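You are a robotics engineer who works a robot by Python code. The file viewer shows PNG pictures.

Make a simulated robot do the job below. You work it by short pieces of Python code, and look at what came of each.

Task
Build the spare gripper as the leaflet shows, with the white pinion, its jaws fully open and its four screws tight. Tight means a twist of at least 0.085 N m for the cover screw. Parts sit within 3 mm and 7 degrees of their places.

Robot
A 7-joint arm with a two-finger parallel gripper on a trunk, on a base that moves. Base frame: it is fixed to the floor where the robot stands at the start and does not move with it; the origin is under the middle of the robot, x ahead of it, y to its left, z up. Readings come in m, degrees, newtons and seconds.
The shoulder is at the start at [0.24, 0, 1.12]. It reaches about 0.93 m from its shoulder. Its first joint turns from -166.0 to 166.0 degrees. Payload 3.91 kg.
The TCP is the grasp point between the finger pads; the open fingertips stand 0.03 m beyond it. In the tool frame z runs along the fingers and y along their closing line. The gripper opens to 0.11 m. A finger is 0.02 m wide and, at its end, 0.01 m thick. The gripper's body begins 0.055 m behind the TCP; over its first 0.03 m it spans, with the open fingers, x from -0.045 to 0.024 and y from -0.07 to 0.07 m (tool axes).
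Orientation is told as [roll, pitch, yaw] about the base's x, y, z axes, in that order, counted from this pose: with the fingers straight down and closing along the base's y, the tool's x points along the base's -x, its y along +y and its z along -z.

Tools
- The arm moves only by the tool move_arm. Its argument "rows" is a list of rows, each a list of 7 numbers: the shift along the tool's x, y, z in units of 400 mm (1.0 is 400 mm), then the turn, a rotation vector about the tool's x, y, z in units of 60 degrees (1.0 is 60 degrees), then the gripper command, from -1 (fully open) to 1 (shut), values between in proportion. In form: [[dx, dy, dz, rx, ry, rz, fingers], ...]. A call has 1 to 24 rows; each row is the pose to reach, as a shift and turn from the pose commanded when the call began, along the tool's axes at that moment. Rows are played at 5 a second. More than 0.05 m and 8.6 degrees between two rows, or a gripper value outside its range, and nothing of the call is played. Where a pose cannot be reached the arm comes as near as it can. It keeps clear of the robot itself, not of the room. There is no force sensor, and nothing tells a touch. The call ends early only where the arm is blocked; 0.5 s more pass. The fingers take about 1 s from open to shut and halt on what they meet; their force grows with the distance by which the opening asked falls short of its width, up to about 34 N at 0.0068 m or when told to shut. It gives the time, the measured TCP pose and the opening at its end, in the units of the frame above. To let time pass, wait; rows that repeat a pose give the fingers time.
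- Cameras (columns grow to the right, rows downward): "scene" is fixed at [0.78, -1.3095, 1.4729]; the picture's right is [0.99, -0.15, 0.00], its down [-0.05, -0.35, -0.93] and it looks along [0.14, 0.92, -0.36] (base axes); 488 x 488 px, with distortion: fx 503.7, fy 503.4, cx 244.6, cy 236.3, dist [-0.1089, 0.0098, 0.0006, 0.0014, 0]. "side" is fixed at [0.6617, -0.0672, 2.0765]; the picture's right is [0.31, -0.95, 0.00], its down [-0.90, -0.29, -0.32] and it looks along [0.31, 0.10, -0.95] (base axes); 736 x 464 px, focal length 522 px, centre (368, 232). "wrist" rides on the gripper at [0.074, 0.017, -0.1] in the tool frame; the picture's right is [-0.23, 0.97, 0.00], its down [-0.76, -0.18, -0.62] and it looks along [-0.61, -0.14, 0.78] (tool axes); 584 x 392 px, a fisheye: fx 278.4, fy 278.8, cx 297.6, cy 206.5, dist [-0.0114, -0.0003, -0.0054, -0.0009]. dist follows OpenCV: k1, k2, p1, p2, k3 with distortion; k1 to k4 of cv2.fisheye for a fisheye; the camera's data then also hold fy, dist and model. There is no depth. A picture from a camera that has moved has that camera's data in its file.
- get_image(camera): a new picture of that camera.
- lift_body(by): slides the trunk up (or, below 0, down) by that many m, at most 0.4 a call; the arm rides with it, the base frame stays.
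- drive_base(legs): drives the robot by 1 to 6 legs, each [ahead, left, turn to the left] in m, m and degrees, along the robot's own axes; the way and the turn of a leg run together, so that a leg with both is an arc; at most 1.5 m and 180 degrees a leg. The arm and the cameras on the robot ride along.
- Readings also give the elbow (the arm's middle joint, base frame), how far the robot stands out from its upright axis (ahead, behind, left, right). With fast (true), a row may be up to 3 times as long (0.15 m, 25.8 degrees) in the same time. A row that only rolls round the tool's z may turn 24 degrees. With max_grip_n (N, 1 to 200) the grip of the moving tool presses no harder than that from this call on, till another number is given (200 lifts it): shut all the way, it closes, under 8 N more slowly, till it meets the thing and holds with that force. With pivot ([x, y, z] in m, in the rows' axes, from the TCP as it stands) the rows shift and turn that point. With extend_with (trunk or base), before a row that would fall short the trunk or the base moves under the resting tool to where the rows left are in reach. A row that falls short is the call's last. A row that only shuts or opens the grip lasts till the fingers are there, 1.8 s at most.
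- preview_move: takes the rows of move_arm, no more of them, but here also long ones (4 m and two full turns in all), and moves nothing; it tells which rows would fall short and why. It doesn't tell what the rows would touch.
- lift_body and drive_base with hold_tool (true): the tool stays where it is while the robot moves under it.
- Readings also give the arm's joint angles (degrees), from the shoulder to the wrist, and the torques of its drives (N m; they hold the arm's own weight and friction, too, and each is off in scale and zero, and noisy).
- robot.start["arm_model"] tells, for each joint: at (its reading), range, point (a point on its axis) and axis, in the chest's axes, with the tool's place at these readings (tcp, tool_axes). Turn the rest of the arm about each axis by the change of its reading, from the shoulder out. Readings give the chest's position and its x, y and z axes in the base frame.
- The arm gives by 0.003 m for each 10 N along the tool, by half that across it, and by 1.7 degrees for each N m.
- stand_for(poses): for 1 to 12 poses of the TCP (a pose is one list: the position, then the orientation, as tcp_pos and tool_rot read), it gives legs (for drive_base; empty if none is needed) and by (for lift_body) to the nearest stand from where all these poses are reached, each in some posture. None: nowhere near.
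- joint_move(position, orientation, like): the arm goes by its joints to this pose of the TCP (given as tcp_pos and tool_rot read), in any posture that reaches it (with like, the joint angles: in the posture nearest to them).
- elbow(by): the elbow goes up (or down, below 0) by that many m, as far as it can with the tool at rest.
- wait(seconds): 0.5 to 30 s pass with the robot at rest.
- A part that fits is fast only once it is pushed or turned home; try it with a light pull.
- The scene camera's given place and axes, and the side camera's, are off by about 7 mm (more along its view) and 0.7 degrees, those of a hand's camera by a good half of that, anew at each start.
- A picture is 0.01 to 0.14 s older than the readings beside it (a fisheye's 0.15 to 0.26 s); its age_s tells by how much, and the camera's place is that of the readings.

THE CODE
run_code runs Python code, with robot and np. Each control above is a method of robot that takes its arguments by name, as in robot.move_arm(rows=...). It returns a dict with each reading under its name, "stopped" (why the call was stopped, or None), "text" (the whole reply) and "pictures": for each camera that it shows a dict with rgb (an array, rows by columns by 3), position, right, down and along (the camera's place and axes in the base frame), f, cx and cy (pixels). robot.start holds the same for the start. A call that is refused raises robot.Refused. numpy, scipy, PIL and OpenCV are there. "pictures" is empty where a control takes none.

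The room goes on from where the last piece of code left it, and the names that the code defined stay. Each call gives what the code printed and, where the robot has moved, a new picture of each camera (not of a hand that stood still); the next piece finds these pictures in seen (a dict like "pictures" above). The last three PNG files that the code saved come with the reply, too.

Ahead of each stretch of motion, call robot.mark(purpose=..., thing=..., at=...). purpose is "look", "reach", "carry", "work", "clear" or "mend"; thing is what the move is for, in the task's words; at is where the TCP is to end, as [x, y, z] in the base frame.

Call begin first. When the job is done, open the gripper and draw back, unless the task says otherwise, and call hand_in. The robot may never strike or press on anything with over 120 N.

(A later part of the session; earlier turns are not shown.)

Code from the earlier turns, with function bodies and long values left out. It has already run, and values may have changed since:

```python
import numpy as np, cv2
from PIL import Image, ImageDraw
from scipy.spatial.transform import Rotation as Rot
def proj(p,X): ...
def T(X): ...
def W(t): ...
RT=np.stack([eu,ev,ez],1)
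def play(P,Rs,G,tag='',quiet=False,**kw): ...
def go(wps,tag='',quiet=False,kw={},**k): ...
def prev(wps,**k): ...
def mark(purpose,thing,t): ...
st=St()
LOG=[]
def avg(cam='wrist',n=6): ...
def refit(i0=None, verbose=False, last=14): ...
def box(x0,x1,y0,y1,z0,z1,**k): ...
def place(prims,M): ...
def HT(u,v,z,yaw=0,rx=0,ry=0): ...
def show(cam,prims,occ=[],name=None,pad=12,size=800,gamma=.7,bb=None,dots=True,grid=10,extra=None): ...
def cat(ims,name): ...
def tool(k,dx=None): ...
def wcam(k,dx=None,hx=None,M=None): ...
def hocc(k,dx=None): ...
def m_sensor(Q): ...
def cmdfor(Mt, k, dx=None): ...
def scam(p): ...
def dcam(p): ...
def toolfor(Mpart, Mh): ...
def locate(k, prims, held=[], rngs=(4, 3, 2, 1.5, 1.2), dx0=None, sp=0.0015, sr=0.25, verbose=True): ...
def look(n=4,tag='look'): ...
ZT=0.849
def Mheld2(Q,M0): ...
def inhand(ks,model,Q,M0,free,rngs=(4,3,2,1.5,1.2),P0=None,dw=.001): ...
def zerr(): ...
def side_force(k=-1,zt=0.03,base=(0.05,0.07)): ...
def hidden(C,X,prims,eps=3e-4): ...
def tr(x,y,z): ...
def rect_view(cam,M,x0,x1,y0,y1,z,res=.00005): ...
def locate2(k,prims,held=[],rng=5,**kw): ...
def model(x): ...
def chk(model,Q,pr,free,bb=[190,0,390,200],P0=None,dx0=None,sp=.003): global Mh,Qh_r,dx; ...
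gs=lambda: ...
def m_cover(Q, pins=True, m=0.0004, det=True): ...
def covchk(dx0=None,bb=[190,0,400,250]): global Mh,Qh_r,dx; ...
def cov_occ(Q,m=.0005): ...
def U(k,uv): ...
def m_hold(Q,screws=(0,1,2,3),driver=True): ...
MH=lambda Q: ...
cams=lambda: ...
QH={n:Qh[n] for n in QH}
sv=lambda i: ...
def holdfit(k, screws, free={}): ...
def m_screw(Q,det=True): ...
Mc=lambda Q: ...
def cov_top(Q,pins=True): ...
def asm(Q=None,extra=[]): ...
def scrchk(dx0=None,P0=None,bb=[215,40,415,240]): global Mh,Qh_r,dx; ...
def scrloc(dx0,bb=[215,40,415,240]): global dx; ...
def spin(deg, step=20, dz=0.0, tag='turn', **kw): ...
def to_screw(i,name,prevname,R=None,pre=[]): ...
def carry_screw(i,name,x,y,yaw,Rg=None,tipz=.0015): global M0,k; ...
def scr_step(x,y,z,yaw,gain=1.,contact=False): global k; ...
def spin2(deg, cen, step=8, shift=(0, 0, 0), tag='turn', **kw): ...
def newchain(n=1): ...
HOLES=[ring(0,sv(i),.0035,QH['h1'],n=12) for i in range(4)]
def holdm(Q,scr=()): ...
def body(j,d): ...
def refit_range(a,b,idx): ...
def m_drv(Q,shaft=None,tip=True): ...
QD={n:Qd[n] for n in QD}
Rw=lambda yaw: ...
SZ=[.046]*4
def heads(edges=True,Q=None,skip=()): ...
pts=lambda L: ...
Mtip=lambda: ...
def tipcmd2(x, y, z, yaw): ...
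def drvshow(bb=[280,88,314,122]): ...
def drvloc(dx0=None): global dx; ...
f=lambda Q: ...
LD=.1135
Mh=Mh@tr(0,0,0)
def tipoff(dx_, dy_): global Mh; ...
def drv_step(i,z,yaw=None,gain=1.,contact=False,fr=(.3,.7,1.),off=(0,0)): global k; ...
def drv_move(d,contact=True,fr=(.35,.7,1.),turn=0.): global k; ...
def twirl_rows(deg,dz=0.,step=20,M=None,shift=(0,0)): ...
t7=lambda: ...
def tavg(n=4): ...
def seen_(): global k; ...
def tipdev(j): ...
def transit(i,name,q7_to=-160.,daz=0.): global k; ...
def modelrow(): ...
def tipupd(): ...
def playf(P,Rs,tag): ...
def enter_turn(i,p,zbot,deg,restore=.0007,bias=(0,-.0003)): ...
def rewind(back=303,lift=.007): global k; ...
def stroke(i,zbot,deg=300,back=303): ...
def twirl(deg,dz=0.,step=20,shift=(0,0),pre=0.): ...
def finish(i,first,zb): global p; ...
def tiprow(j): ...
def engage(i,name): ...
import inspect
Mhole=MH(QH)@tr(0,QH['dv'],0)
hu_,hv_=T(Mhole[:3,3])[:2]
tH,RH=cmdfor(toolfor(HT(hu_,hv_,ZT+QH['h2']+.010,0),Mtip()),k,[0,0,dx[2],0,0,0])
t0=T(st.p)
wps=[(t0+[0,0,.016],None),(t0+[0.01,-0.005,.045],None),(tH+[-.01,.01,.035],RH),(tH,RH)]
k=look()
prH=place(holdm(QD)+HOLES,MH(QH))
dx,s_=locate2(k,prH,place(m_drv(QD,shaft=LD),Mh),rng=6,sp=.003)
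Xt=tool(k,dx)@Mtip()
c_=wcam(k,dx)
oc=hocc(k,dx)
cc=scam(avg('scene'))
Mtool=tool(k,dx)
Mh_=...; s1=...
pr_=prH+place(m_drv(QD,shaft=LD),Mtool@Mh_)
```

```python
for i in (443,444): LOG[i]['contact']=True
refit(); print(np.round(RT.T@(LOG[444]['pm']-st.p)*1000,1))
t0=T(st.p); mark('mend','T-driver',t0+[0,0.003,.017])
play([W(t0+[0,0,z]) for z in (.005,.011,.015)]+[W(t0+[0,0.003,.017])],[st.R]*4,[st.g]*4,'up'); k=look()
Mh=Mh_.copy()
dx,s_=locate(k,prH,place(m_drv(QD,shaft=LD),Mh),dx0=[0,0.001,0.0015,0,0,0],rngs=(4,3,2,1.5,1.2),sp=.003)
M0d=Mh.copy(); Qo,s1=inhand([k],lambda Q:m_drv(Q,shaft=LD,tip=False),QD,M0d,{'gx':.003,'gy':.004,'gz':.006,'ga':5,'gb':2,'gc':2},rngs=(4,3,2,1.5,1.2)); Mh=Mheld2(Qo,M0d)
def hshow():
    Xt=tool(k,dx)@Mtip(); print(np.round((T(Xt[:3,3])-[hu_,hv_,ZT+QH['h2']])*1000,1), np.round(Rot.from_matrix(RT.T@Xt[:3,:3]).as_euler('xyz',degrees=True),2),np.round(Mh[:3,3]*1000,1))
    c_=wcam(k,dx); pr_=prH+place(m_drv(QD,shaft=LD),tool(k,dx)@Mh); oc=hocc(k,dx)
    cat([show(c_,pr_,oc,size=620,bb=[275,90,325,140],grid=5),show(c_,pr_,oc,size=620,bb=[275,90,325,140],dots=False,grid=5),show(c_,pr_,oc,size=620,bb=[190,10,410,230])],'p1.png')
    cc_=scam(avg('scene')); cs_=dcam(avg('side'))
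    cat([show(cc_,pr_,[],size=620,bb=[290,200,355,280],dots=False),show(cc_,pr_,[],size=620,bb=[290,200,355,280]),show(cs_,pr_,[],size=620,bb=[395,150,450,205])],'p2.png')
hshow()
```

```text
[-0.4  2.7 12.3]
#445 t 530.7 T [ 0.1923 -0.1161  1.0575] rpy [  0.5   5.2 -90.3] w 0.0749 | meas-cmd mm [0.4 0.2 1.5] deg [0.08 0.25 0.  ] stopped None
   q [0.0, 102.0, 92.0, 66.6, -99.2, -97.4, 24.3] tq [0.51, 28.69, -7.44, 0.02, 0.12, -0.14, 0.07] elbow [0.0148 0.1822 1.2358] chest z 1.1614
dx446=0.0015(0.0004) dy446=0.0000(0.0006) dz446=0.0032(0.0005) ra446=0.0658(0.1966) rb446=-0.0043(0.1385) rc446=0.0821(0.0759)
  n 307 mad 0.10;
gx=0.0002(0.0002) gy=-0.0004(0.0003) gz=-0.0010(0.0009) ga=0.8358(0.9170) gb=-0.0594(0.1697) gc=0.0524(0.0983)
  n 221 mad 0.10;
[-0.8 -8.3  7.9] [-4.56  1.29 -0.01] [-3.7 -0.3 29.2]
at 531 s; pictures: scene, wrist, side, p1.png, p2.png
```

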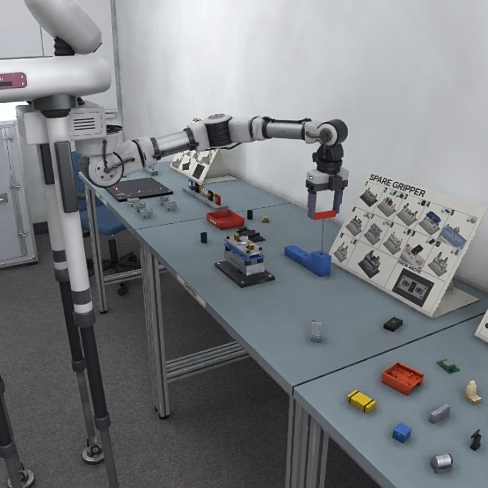

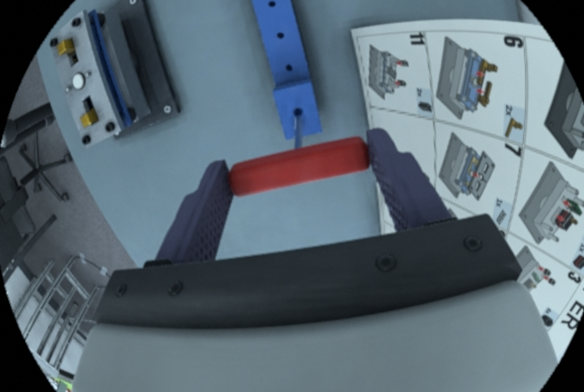

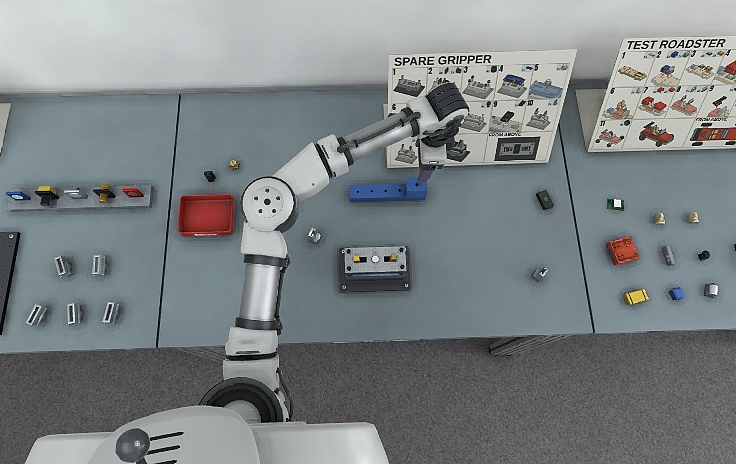

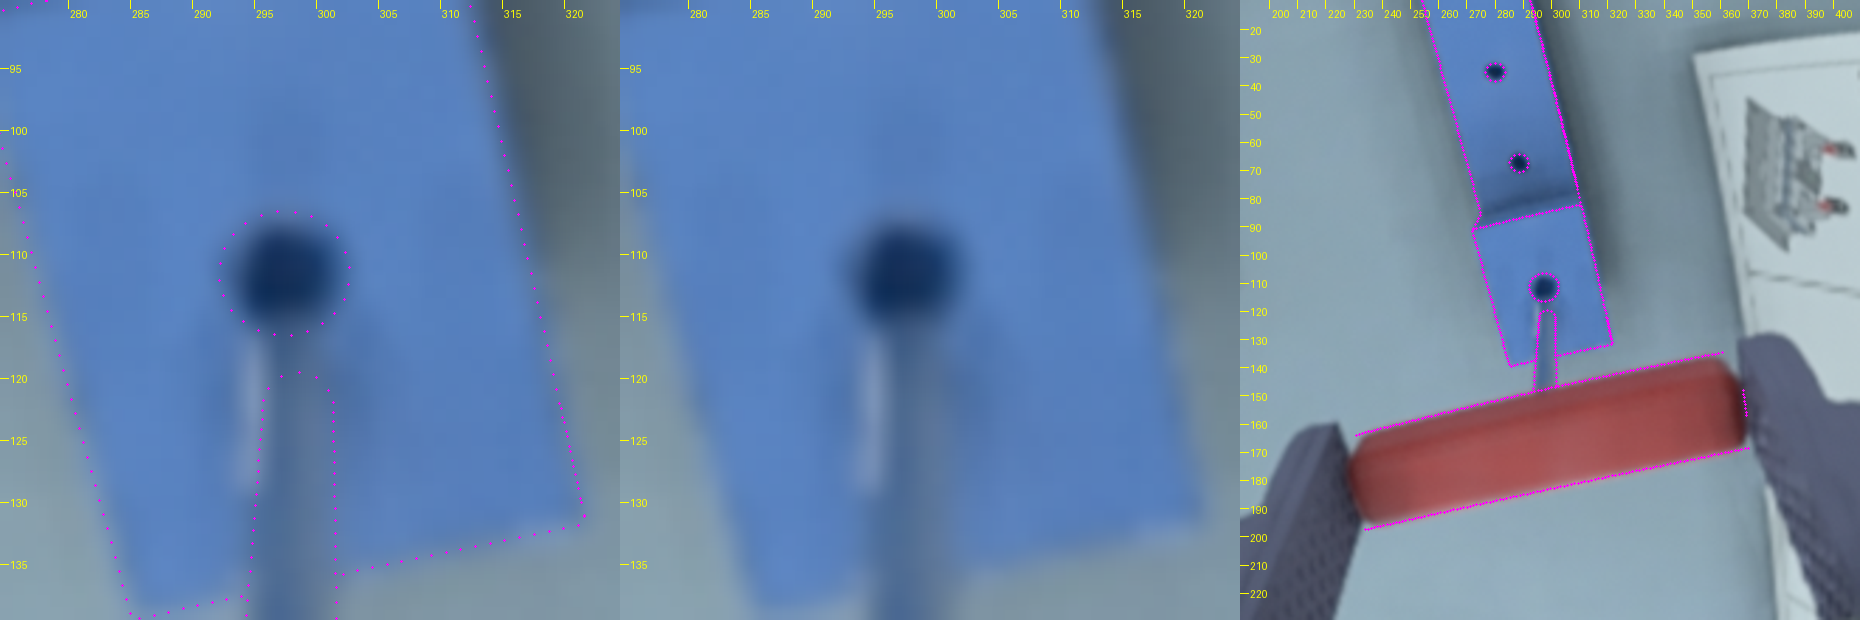

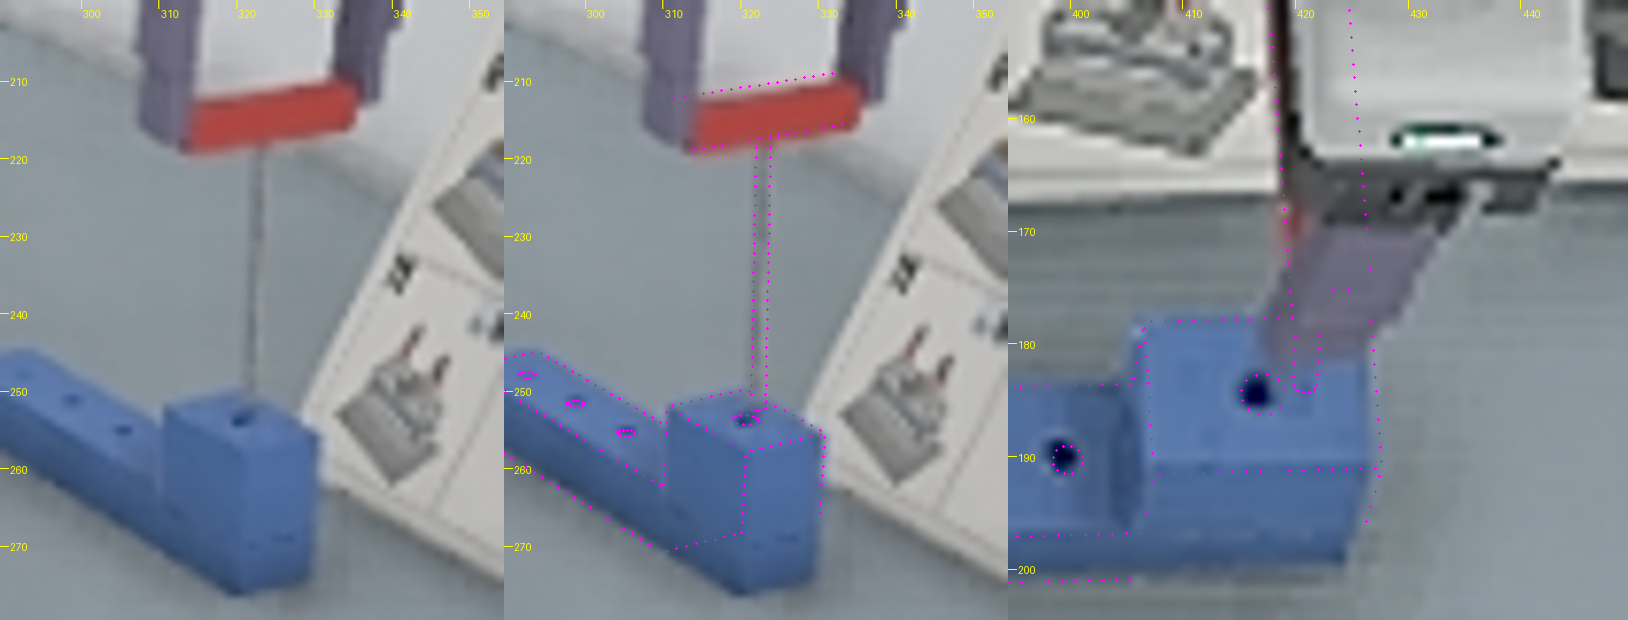

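```python
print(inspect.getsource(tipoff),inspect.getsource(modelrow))
print(modelrow()); 
tipoff(.0036,-.0005); print(modelrow(), proj(wcam(k,dx),(tool(k,dx)@Mtip())[:3,3]))
hshow()
```

```text
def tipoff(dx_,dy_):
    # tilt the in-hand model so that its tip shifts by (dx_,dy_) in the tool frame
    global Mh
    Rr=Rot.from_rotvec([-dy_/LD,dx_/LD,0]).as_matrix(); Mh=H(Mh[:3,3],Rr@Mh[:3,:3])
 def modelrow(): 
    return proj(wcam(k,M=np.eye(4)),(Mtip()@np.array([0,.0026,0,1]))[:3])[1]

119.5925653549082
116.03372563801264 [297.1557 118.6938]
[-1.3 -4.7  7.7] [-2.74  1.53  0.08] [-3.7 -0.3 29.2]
at 531 s; pictures: p1.png, p2.png
```

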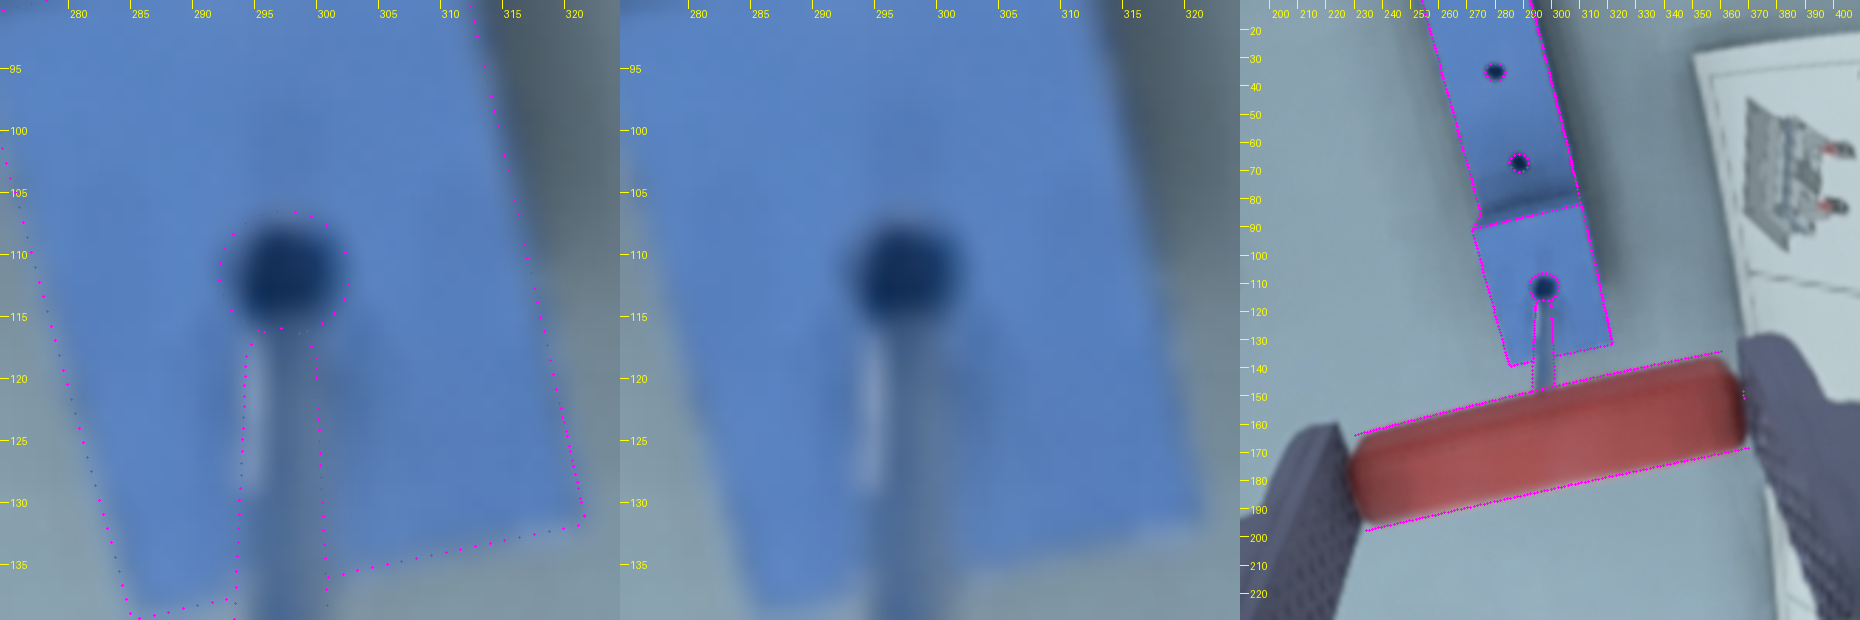

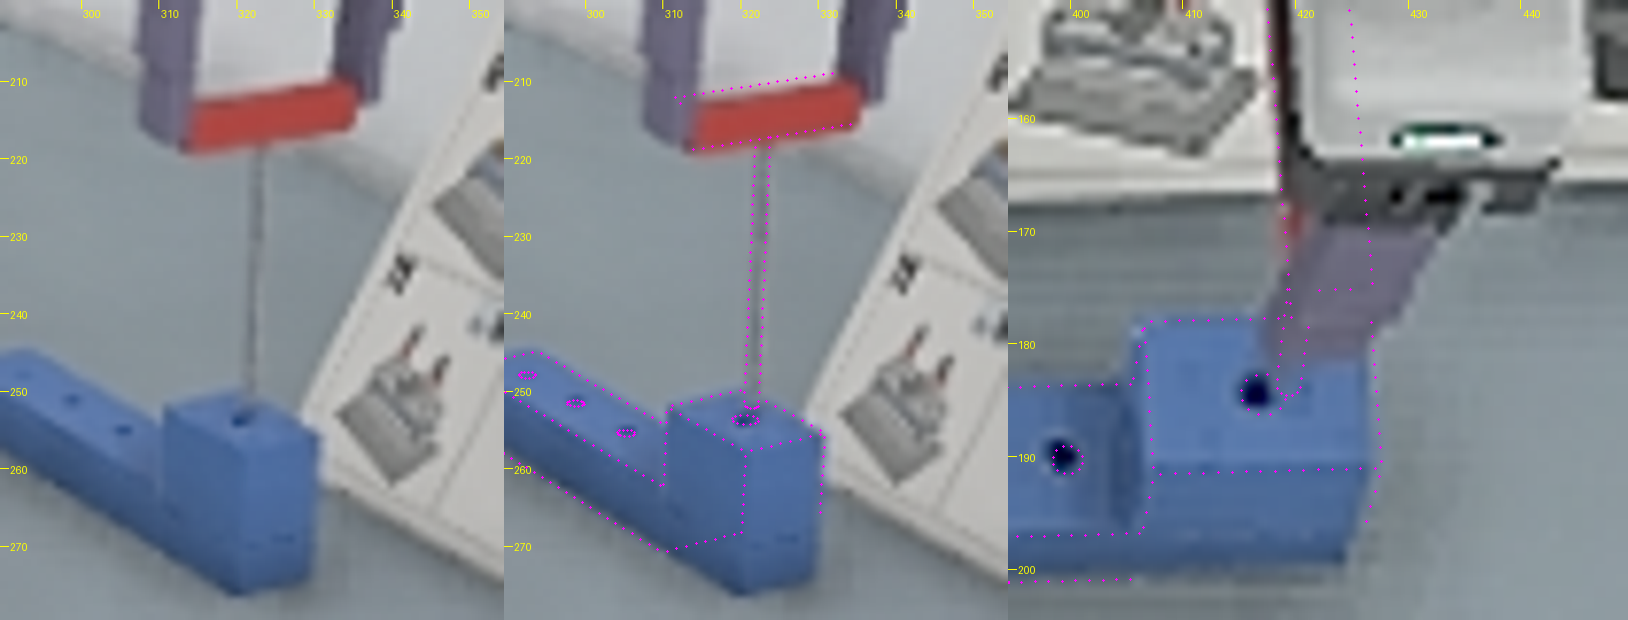

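```python
tipoff(.0005,.0003)
def hstep(z,fr=(.4,.8,1.),off=(0,0),contact=False):
    global k,dx
    t,R=cmdfor(toolfor(HT(hu_+off[0],hv_+off[1],ZT+QH['h2']+z,0),Mtip()),k,dx); t0=T(st.p)
    play([W(np.r_[t[:2],t0[2]+(t[2]-t0[2])*a_]) for a_ in fr],[R]*len(fr),[st.g]*len(fr),'driver'); LOG[-1]['contact']=contact
    k=look(); LOG[-1]['contact']=contact
    dx,s_=locate(k,prH,place(m_drv(QD,shaft=LD),Mh),dx0=dx,rngs=(4,3,2,1.5,1.2),sp=.003,verbose=False); print('zerr',zerr(),side_force()); hshow()
mark('carry','T-driver',[hu_,hv_,1.05]); hstep(.003)
```

```text
#447 t 532.0 T [ 0.1908 -0.1166  1.0526] rpy [  1.9   7.7 -90. ] w 0.0749 | meas-cmd mm [1.4 1.7 1.1] deg [0.09 0.22 0.26] stopped None
   q [1.1, 102.2, 93.3, 66.8, -97.7, -98.1, 23.3] tq [0.13, 28.58, -6.7, -0.24, 0.14, -0.02, 0.02] elbow [0.015  0.1745 1.2374] chest z 1.1614
zerr 0.000527123112447736 [-0.2 -0.9]
[ 0.1 -0.2  1.9] [-0.06  0.21  0.08] [-3.7 -0.3 29.2]
at 533 s; pictures: scene, wrist, side, p1.png, p2.png
```

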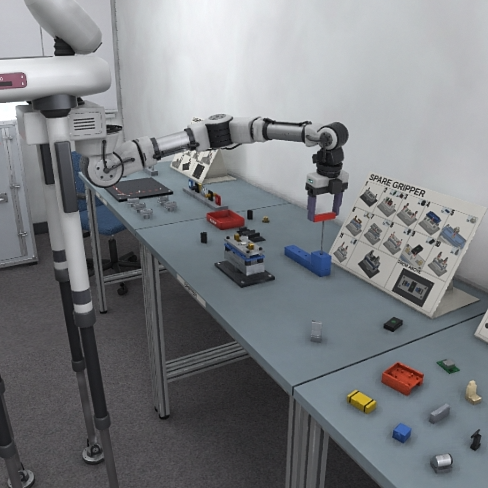

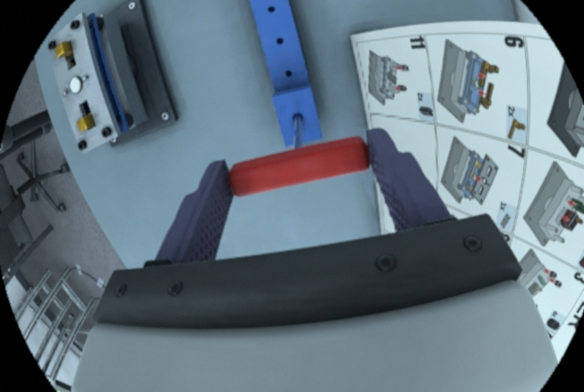

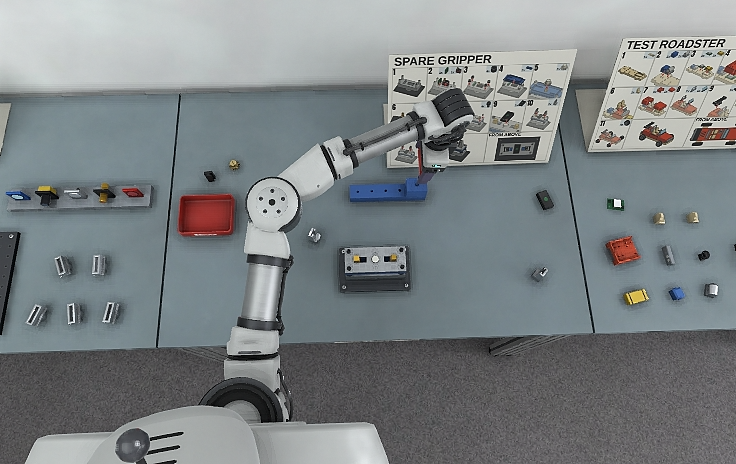

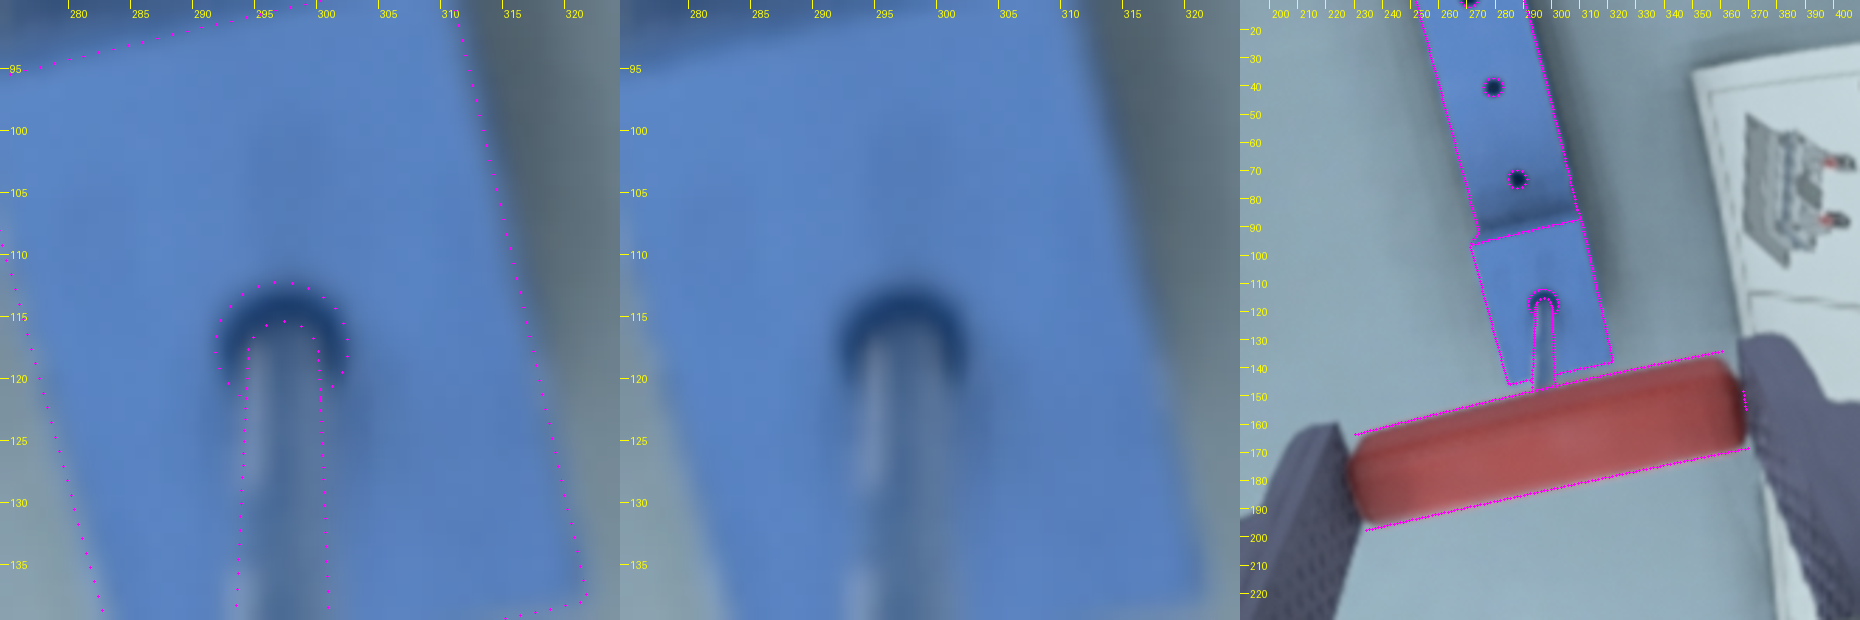

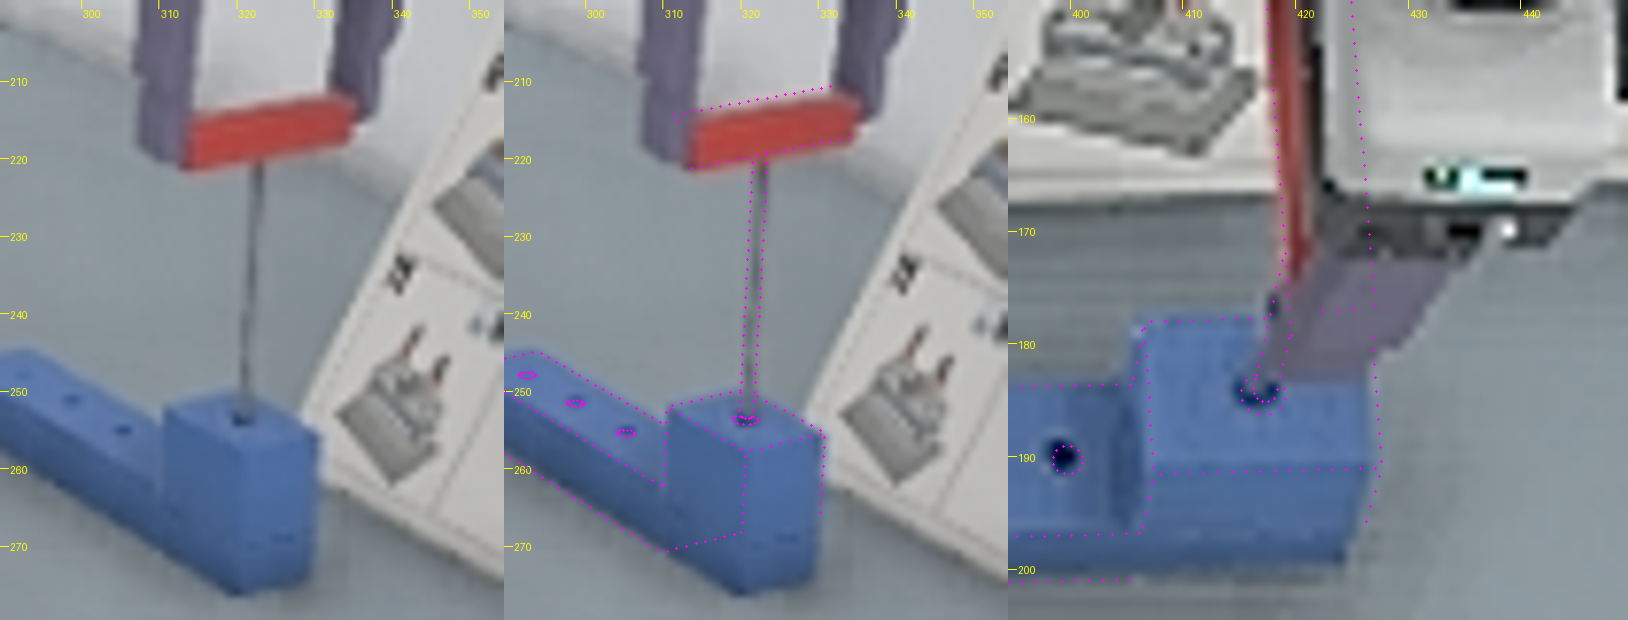

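```python
t0=T(st.p); mark('carry','T-driver',t0+[0,0,-.042])
play([W(t0+[0,0.0003,-z]) for z in (.003,.006,.009)],[st.R]*3,[st.g]*3,'driver'); LOG[-1]['contact']=True; print(zerr())
if zerr()<.0028:
    play([W(t0+[0,0.0003,-z]) for z in (.015,.024,.033,.039,.0415)],[st.R]*5,[st.g]*5,'driver'); LOG[-1]['contact']=True
k=look(); LOG[-1]['contact']=True
dx,s_=locate(k,prH,place(m_drv(QD,shaft=LD),Mh),dx0=dx,rngs=(4,3,2,1.5,1.2),sp=.003,verbose=False); print('zerr',zerr(),side_force()); hshow()
```

```text
#449 t 533.4 T [ 0.1895 -0.1172  1.0431] rpy [  2.    7.7 -90. ] w 0.0749 | meas-cmd mm [0.1 0.8 0.6] deg [0.09 0.12 0.25] stopped None
   q [0.8, 101.5, 93.5, 67.6, -97.2, -97.5, 22.8] tq [0.42, 28.7, -7.25, -0.17, 0.05, -0.17, 0.01] elbow [0.0149 0.1755 1.2313] chest z 1.1614
0.00035598968703154377
#450 t 534.7 T [ 0.1915 -0.1153  1.0119] rpy [  1.8   7.8 -89.9] w 0.0749 | meas-cmd mm [2.1 2.7 1.9] deg [0.19 0.32 0.37] stopped None
   q [0.7, 98.6, 94.4, 68.1, -95.1, -95.7, 22.4] tq [1.4, 26.93, -6.79, -0.25, 0.18, 0.04, 0.02] elbow [0.0161 0.1777 1.2132] chest z 1.1616
zerr 0.0011799326330164117 [-0.6  0.4]
[  0.3   0.6 -37.1] [-0.15  0.3   0.16] [-3.7 -0.3 29.2]
at 535 s; pictures: scene, wrist, side, p1.png, p2.png
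```

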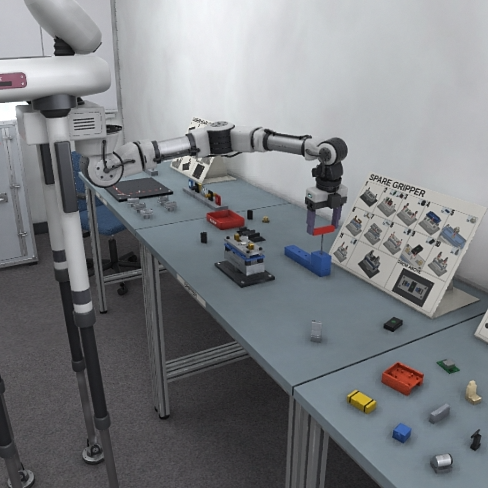

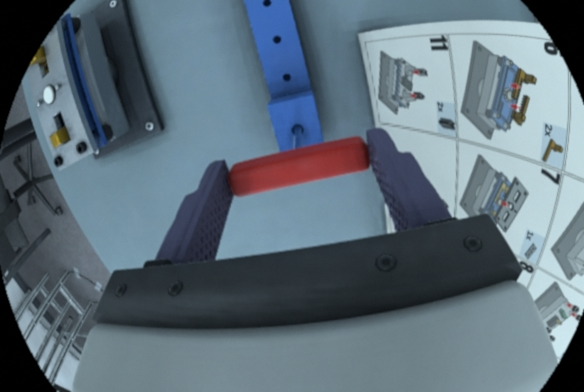

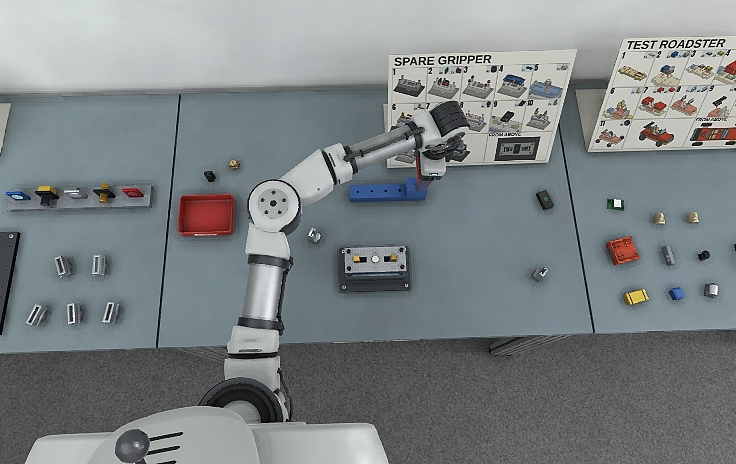

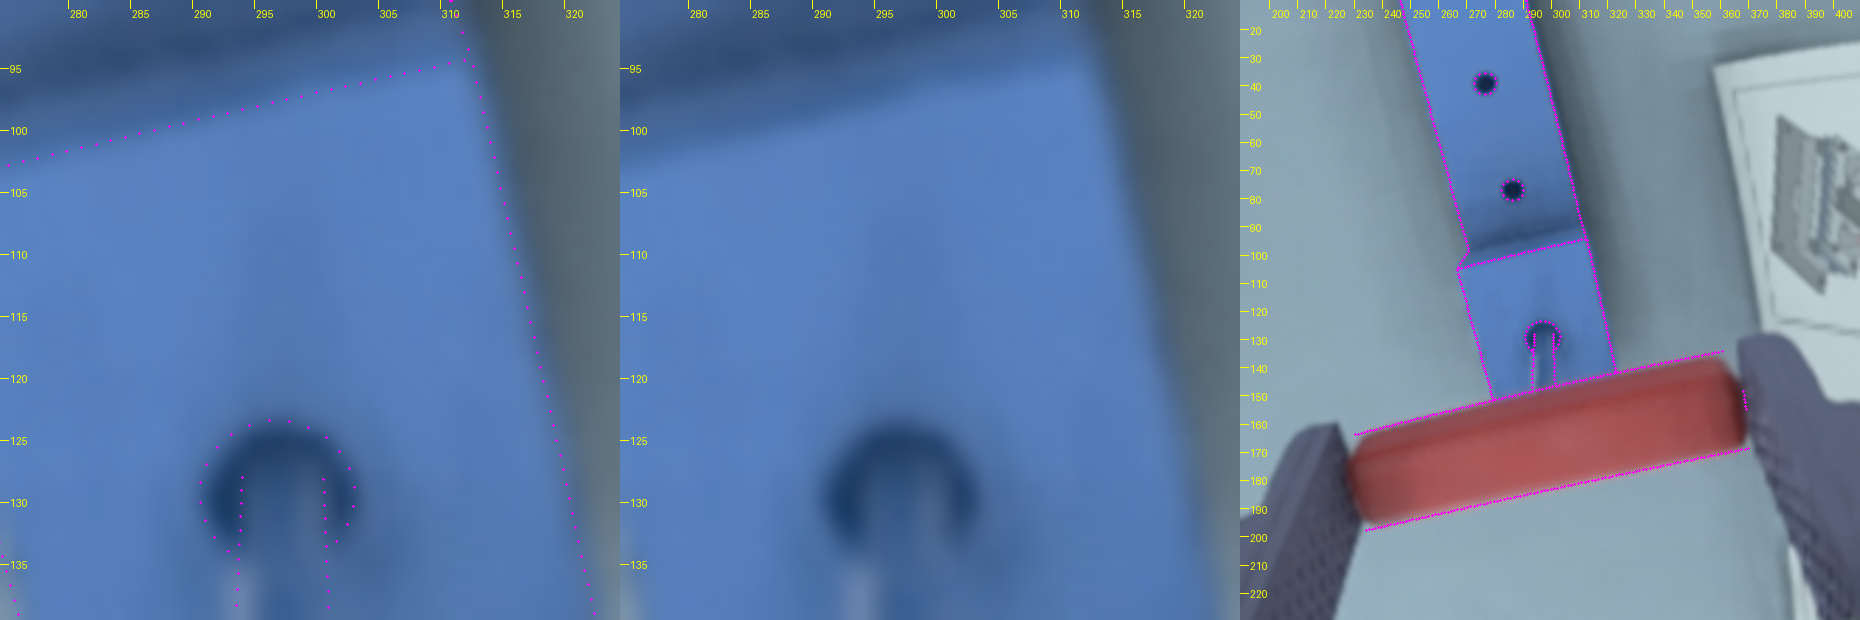

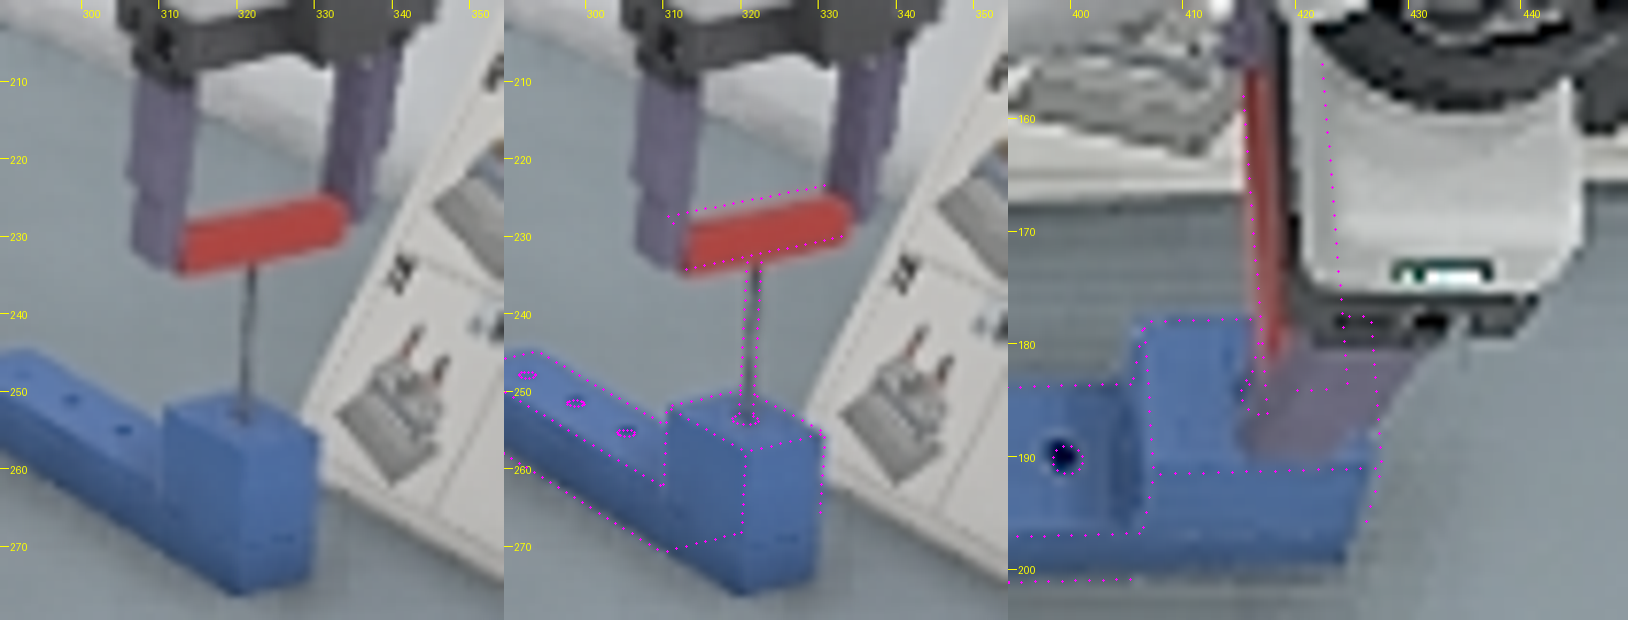

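```python
for kk in (446,448):
    d0=LOG[kk]['dx'] ; d1,s_a=locate(kk,asm(extra=heads(False)),place(m_drv(QD,shaft=LD),Mh),dx0=d0,rngs=(4,3,2,1.5,1.2),sp=.003); print(np.round(d0,4)); LOG[kk]['dx']=d0
cs=dcam(avg('side')); cc=scam(avg('scene'))
pr_=asm(extra=heads())
cat([show(wcam(448,LOG[448]['dx']),pr_,[],size=620,bb=[30,0,200,170]),show(cs,pr_,[],size=620,bb=[330,225,420,305]),show(cc,pr_,[],size=620,bb=[210,225,280,295])],'p1.png')
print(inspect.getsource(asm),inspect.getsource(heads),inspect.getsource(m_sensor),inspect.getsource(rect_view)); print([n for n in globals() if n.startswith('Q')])
```

```text
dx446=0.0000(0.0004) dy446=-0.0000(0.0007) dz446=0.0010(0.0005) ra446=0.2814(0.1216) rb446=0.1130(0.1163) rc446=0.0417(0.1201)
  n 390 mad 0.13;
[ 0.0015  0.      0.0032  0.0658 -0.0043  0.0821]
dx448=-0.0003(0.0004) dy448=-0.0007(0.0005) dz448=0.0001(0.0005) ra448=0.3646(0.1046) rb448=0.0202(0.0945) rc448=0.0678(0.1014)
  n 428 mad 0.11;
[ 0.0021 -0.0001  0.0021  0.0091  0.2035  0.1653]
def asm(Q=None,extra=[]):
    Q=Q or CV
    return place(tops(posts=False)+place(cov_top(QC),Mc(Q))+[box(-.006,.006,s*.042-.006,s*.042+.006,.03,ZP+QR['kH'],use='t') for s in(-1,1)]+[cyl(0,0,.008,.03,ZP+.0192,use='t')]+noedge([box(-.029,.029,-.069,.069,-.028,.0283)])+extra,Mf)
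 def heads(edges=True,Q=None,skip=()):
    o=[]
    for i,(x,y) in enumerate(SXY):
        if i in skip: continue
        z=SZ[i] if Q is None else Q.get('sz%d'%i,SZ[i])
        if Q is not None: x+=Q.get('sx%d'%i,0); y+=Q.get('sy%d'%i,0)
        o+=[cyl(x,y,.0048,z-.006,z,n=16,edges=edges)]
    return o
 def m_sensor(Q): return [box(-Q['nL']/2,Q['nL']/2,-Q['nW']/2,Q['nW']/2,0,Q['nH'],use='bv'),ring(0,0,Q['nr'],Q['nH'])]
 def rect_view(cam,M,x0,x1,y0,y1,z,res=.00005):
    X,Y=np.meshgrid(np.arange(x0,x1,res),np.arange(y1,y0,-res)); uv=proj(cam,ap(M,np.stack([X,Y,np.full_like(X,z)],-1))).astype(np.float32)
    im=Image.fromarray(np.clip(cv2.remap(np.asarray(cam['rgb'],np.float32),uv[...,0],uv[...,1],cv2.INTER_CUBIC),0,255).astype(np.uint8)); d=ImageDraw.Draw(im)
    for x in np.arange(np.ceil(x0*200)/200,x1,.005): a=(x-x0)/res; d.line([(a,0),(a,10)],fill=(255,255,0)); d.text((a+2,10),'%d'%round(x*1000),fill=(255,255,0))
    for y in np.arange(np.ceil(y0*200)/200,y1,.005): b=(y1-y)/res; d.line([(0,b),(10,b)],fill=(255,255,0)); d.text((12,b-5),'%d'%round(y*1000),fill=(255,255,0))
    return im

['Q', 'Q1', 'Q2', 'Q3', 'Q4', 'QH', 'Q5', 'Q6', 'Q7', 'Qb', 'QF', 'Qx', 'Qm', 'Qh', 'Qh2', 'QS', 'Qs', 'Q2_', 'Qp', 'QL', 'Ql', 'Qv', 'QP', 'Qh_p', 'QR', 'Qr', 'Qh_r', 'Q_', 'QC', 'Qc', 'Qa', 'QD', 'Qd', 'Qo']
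at 535 s; pictures: p1.png
```

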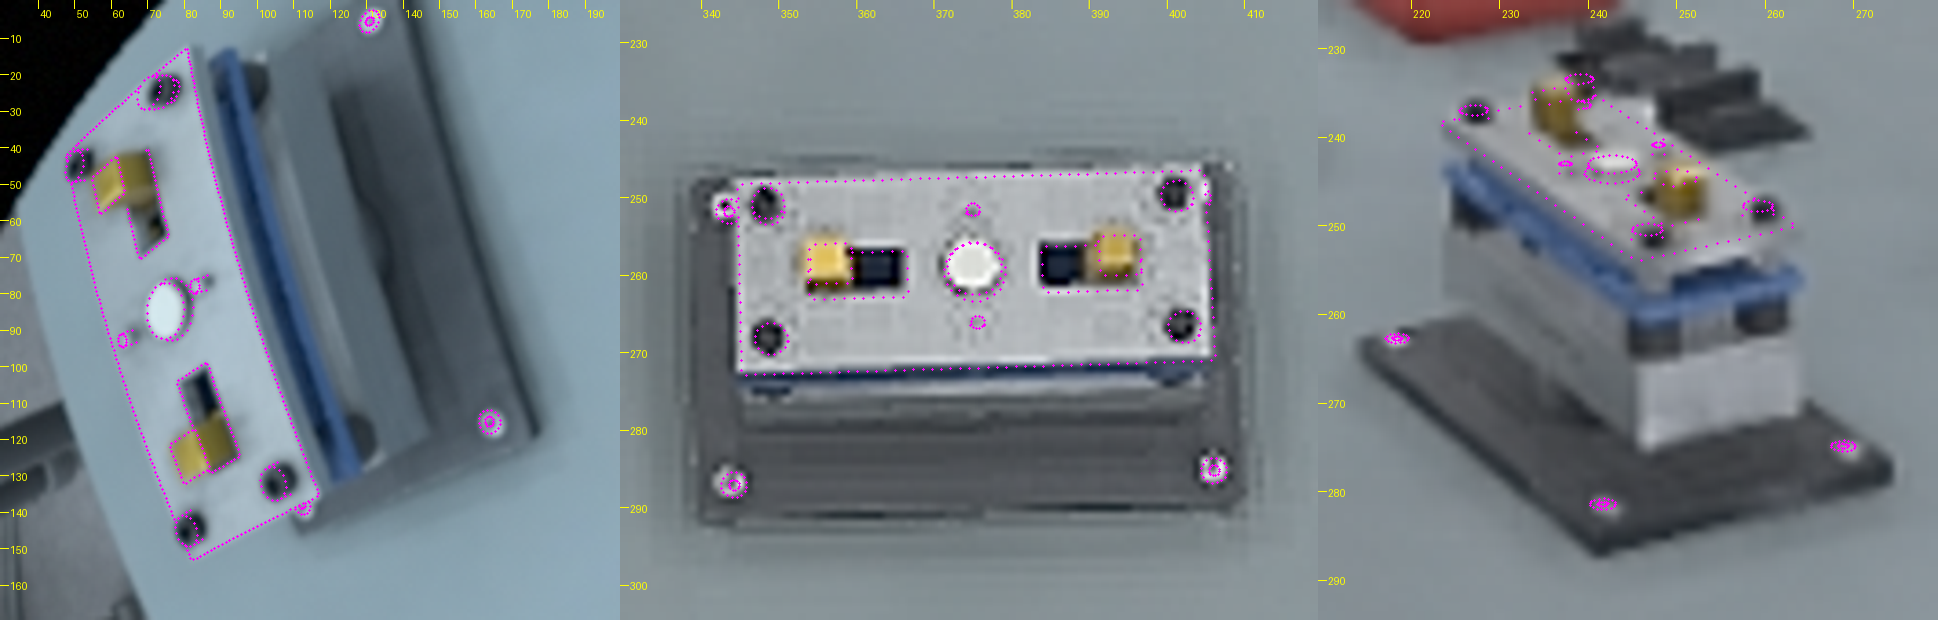

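```python
print(SZ)
def views(u,v,z=.02,n=12,minang=14):
    X=W([u,v,ZT+z]); out=[]
    for i,e in enumerate(LOG):
        if 'wrist' not in e['pics'] or e['tag']!='look': continue
        try: c=wcam(i,e.get('dx'))
        except Exception as ex: continue
        D=X-c['position']; d=np.linalg.norm(D)
        if D@c['along']/d<.45: continue
        uv=proj(c,X)
        if not(15<uv[0]<569 and 15<uv[1]<377): continue
        if hidden(c['position'],X[None],hocc(i)+place([box(-.06,.035,-.09,.09,-.2,-.056)],tool(i)))[0]: continue
        out.append((d,i,D/d,uv))
    out.sort(key=lambda t:t[0]); sel=[]
    for o in out:
        if all(np.degrees(np.arccos(np.clip(o[2]@s[2],-1,1)))>minang for s in sel): sel.append(o)
    return sel[:n]
def upright(c,X,half=.04,size=380,gamma=.7):
    d=X-c['position']; L=np.linalg.norm(d); d/=L; r=np.cross(d,[0,0,1.]); r/=np.linalg.norm(r); dn=np.cross(d,r)
    a,b=np.meshgrid(np.linspace(-half,half,size),np.linspace(-half,half,size)); uv=proj(c,X+a[...,None]*r+b[...,None]*dn).astype(np.float32)
    im=np.clip(cv2.remap(np.asarray(c['rgb'],np.float32),uv[...,0],uv[...,1],cv2.INTER_CUBIC),0,255); im=Image.fromarray((255*(im/255)**gamma).astype(np.uint8))
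    dT=RT.T@(-d); ImageDraw.Draw(im).text((3,3),'d%.2f az%.0f el%.0f'%(L,np.degrees(np.arctan2(dT[1],dT[0])),np.degrees(np.arcsin(dT[2]))),fill=(255,255,0)); return im
def grid(ims,nc,name):
    w,h=ims[0].size; o=Image.new('RGB',(w*nc,h*((len(ims)+nc-1)//nc)))
    for i,m in enumerate(ims): o.paste(m,(i%nc*w,i//nc*h))
    o.save(name)
def sheet(u,v,name,n=10,z=.02,**kw):
    S=views(u,v,z,n,**kw); ims=[]
    for d,i,D,uv in S:
        im=upright(wcam(i,LOG[i].get('dx')),W([u,v,ZT+z])); ImageDraw.Draw(im).text((3,16),'#%d'%i,fill=(255,255,0)); ims.append(im)
    grid(ims,5,name); return [s[1] for s in S]
print(sheet(.080,.139,'p1.png',15,minang=9),sheet(-.006,.268,'p2.png',10,minang=9),sheet(-.033,-.398,'p3.png',10,minang=6))
```

```text
[0.0422, 0.0422, 0.0422, 0.046]
[154, 168, 61, 108, 210, 18, 111, 195, 384, 268, 20, 352] [57, 139, 20, 18, 168, 100, 382, 326] [43, 350, 256, 210]
at 535 s; pictures: p1.png, p2.png, p3.png
```

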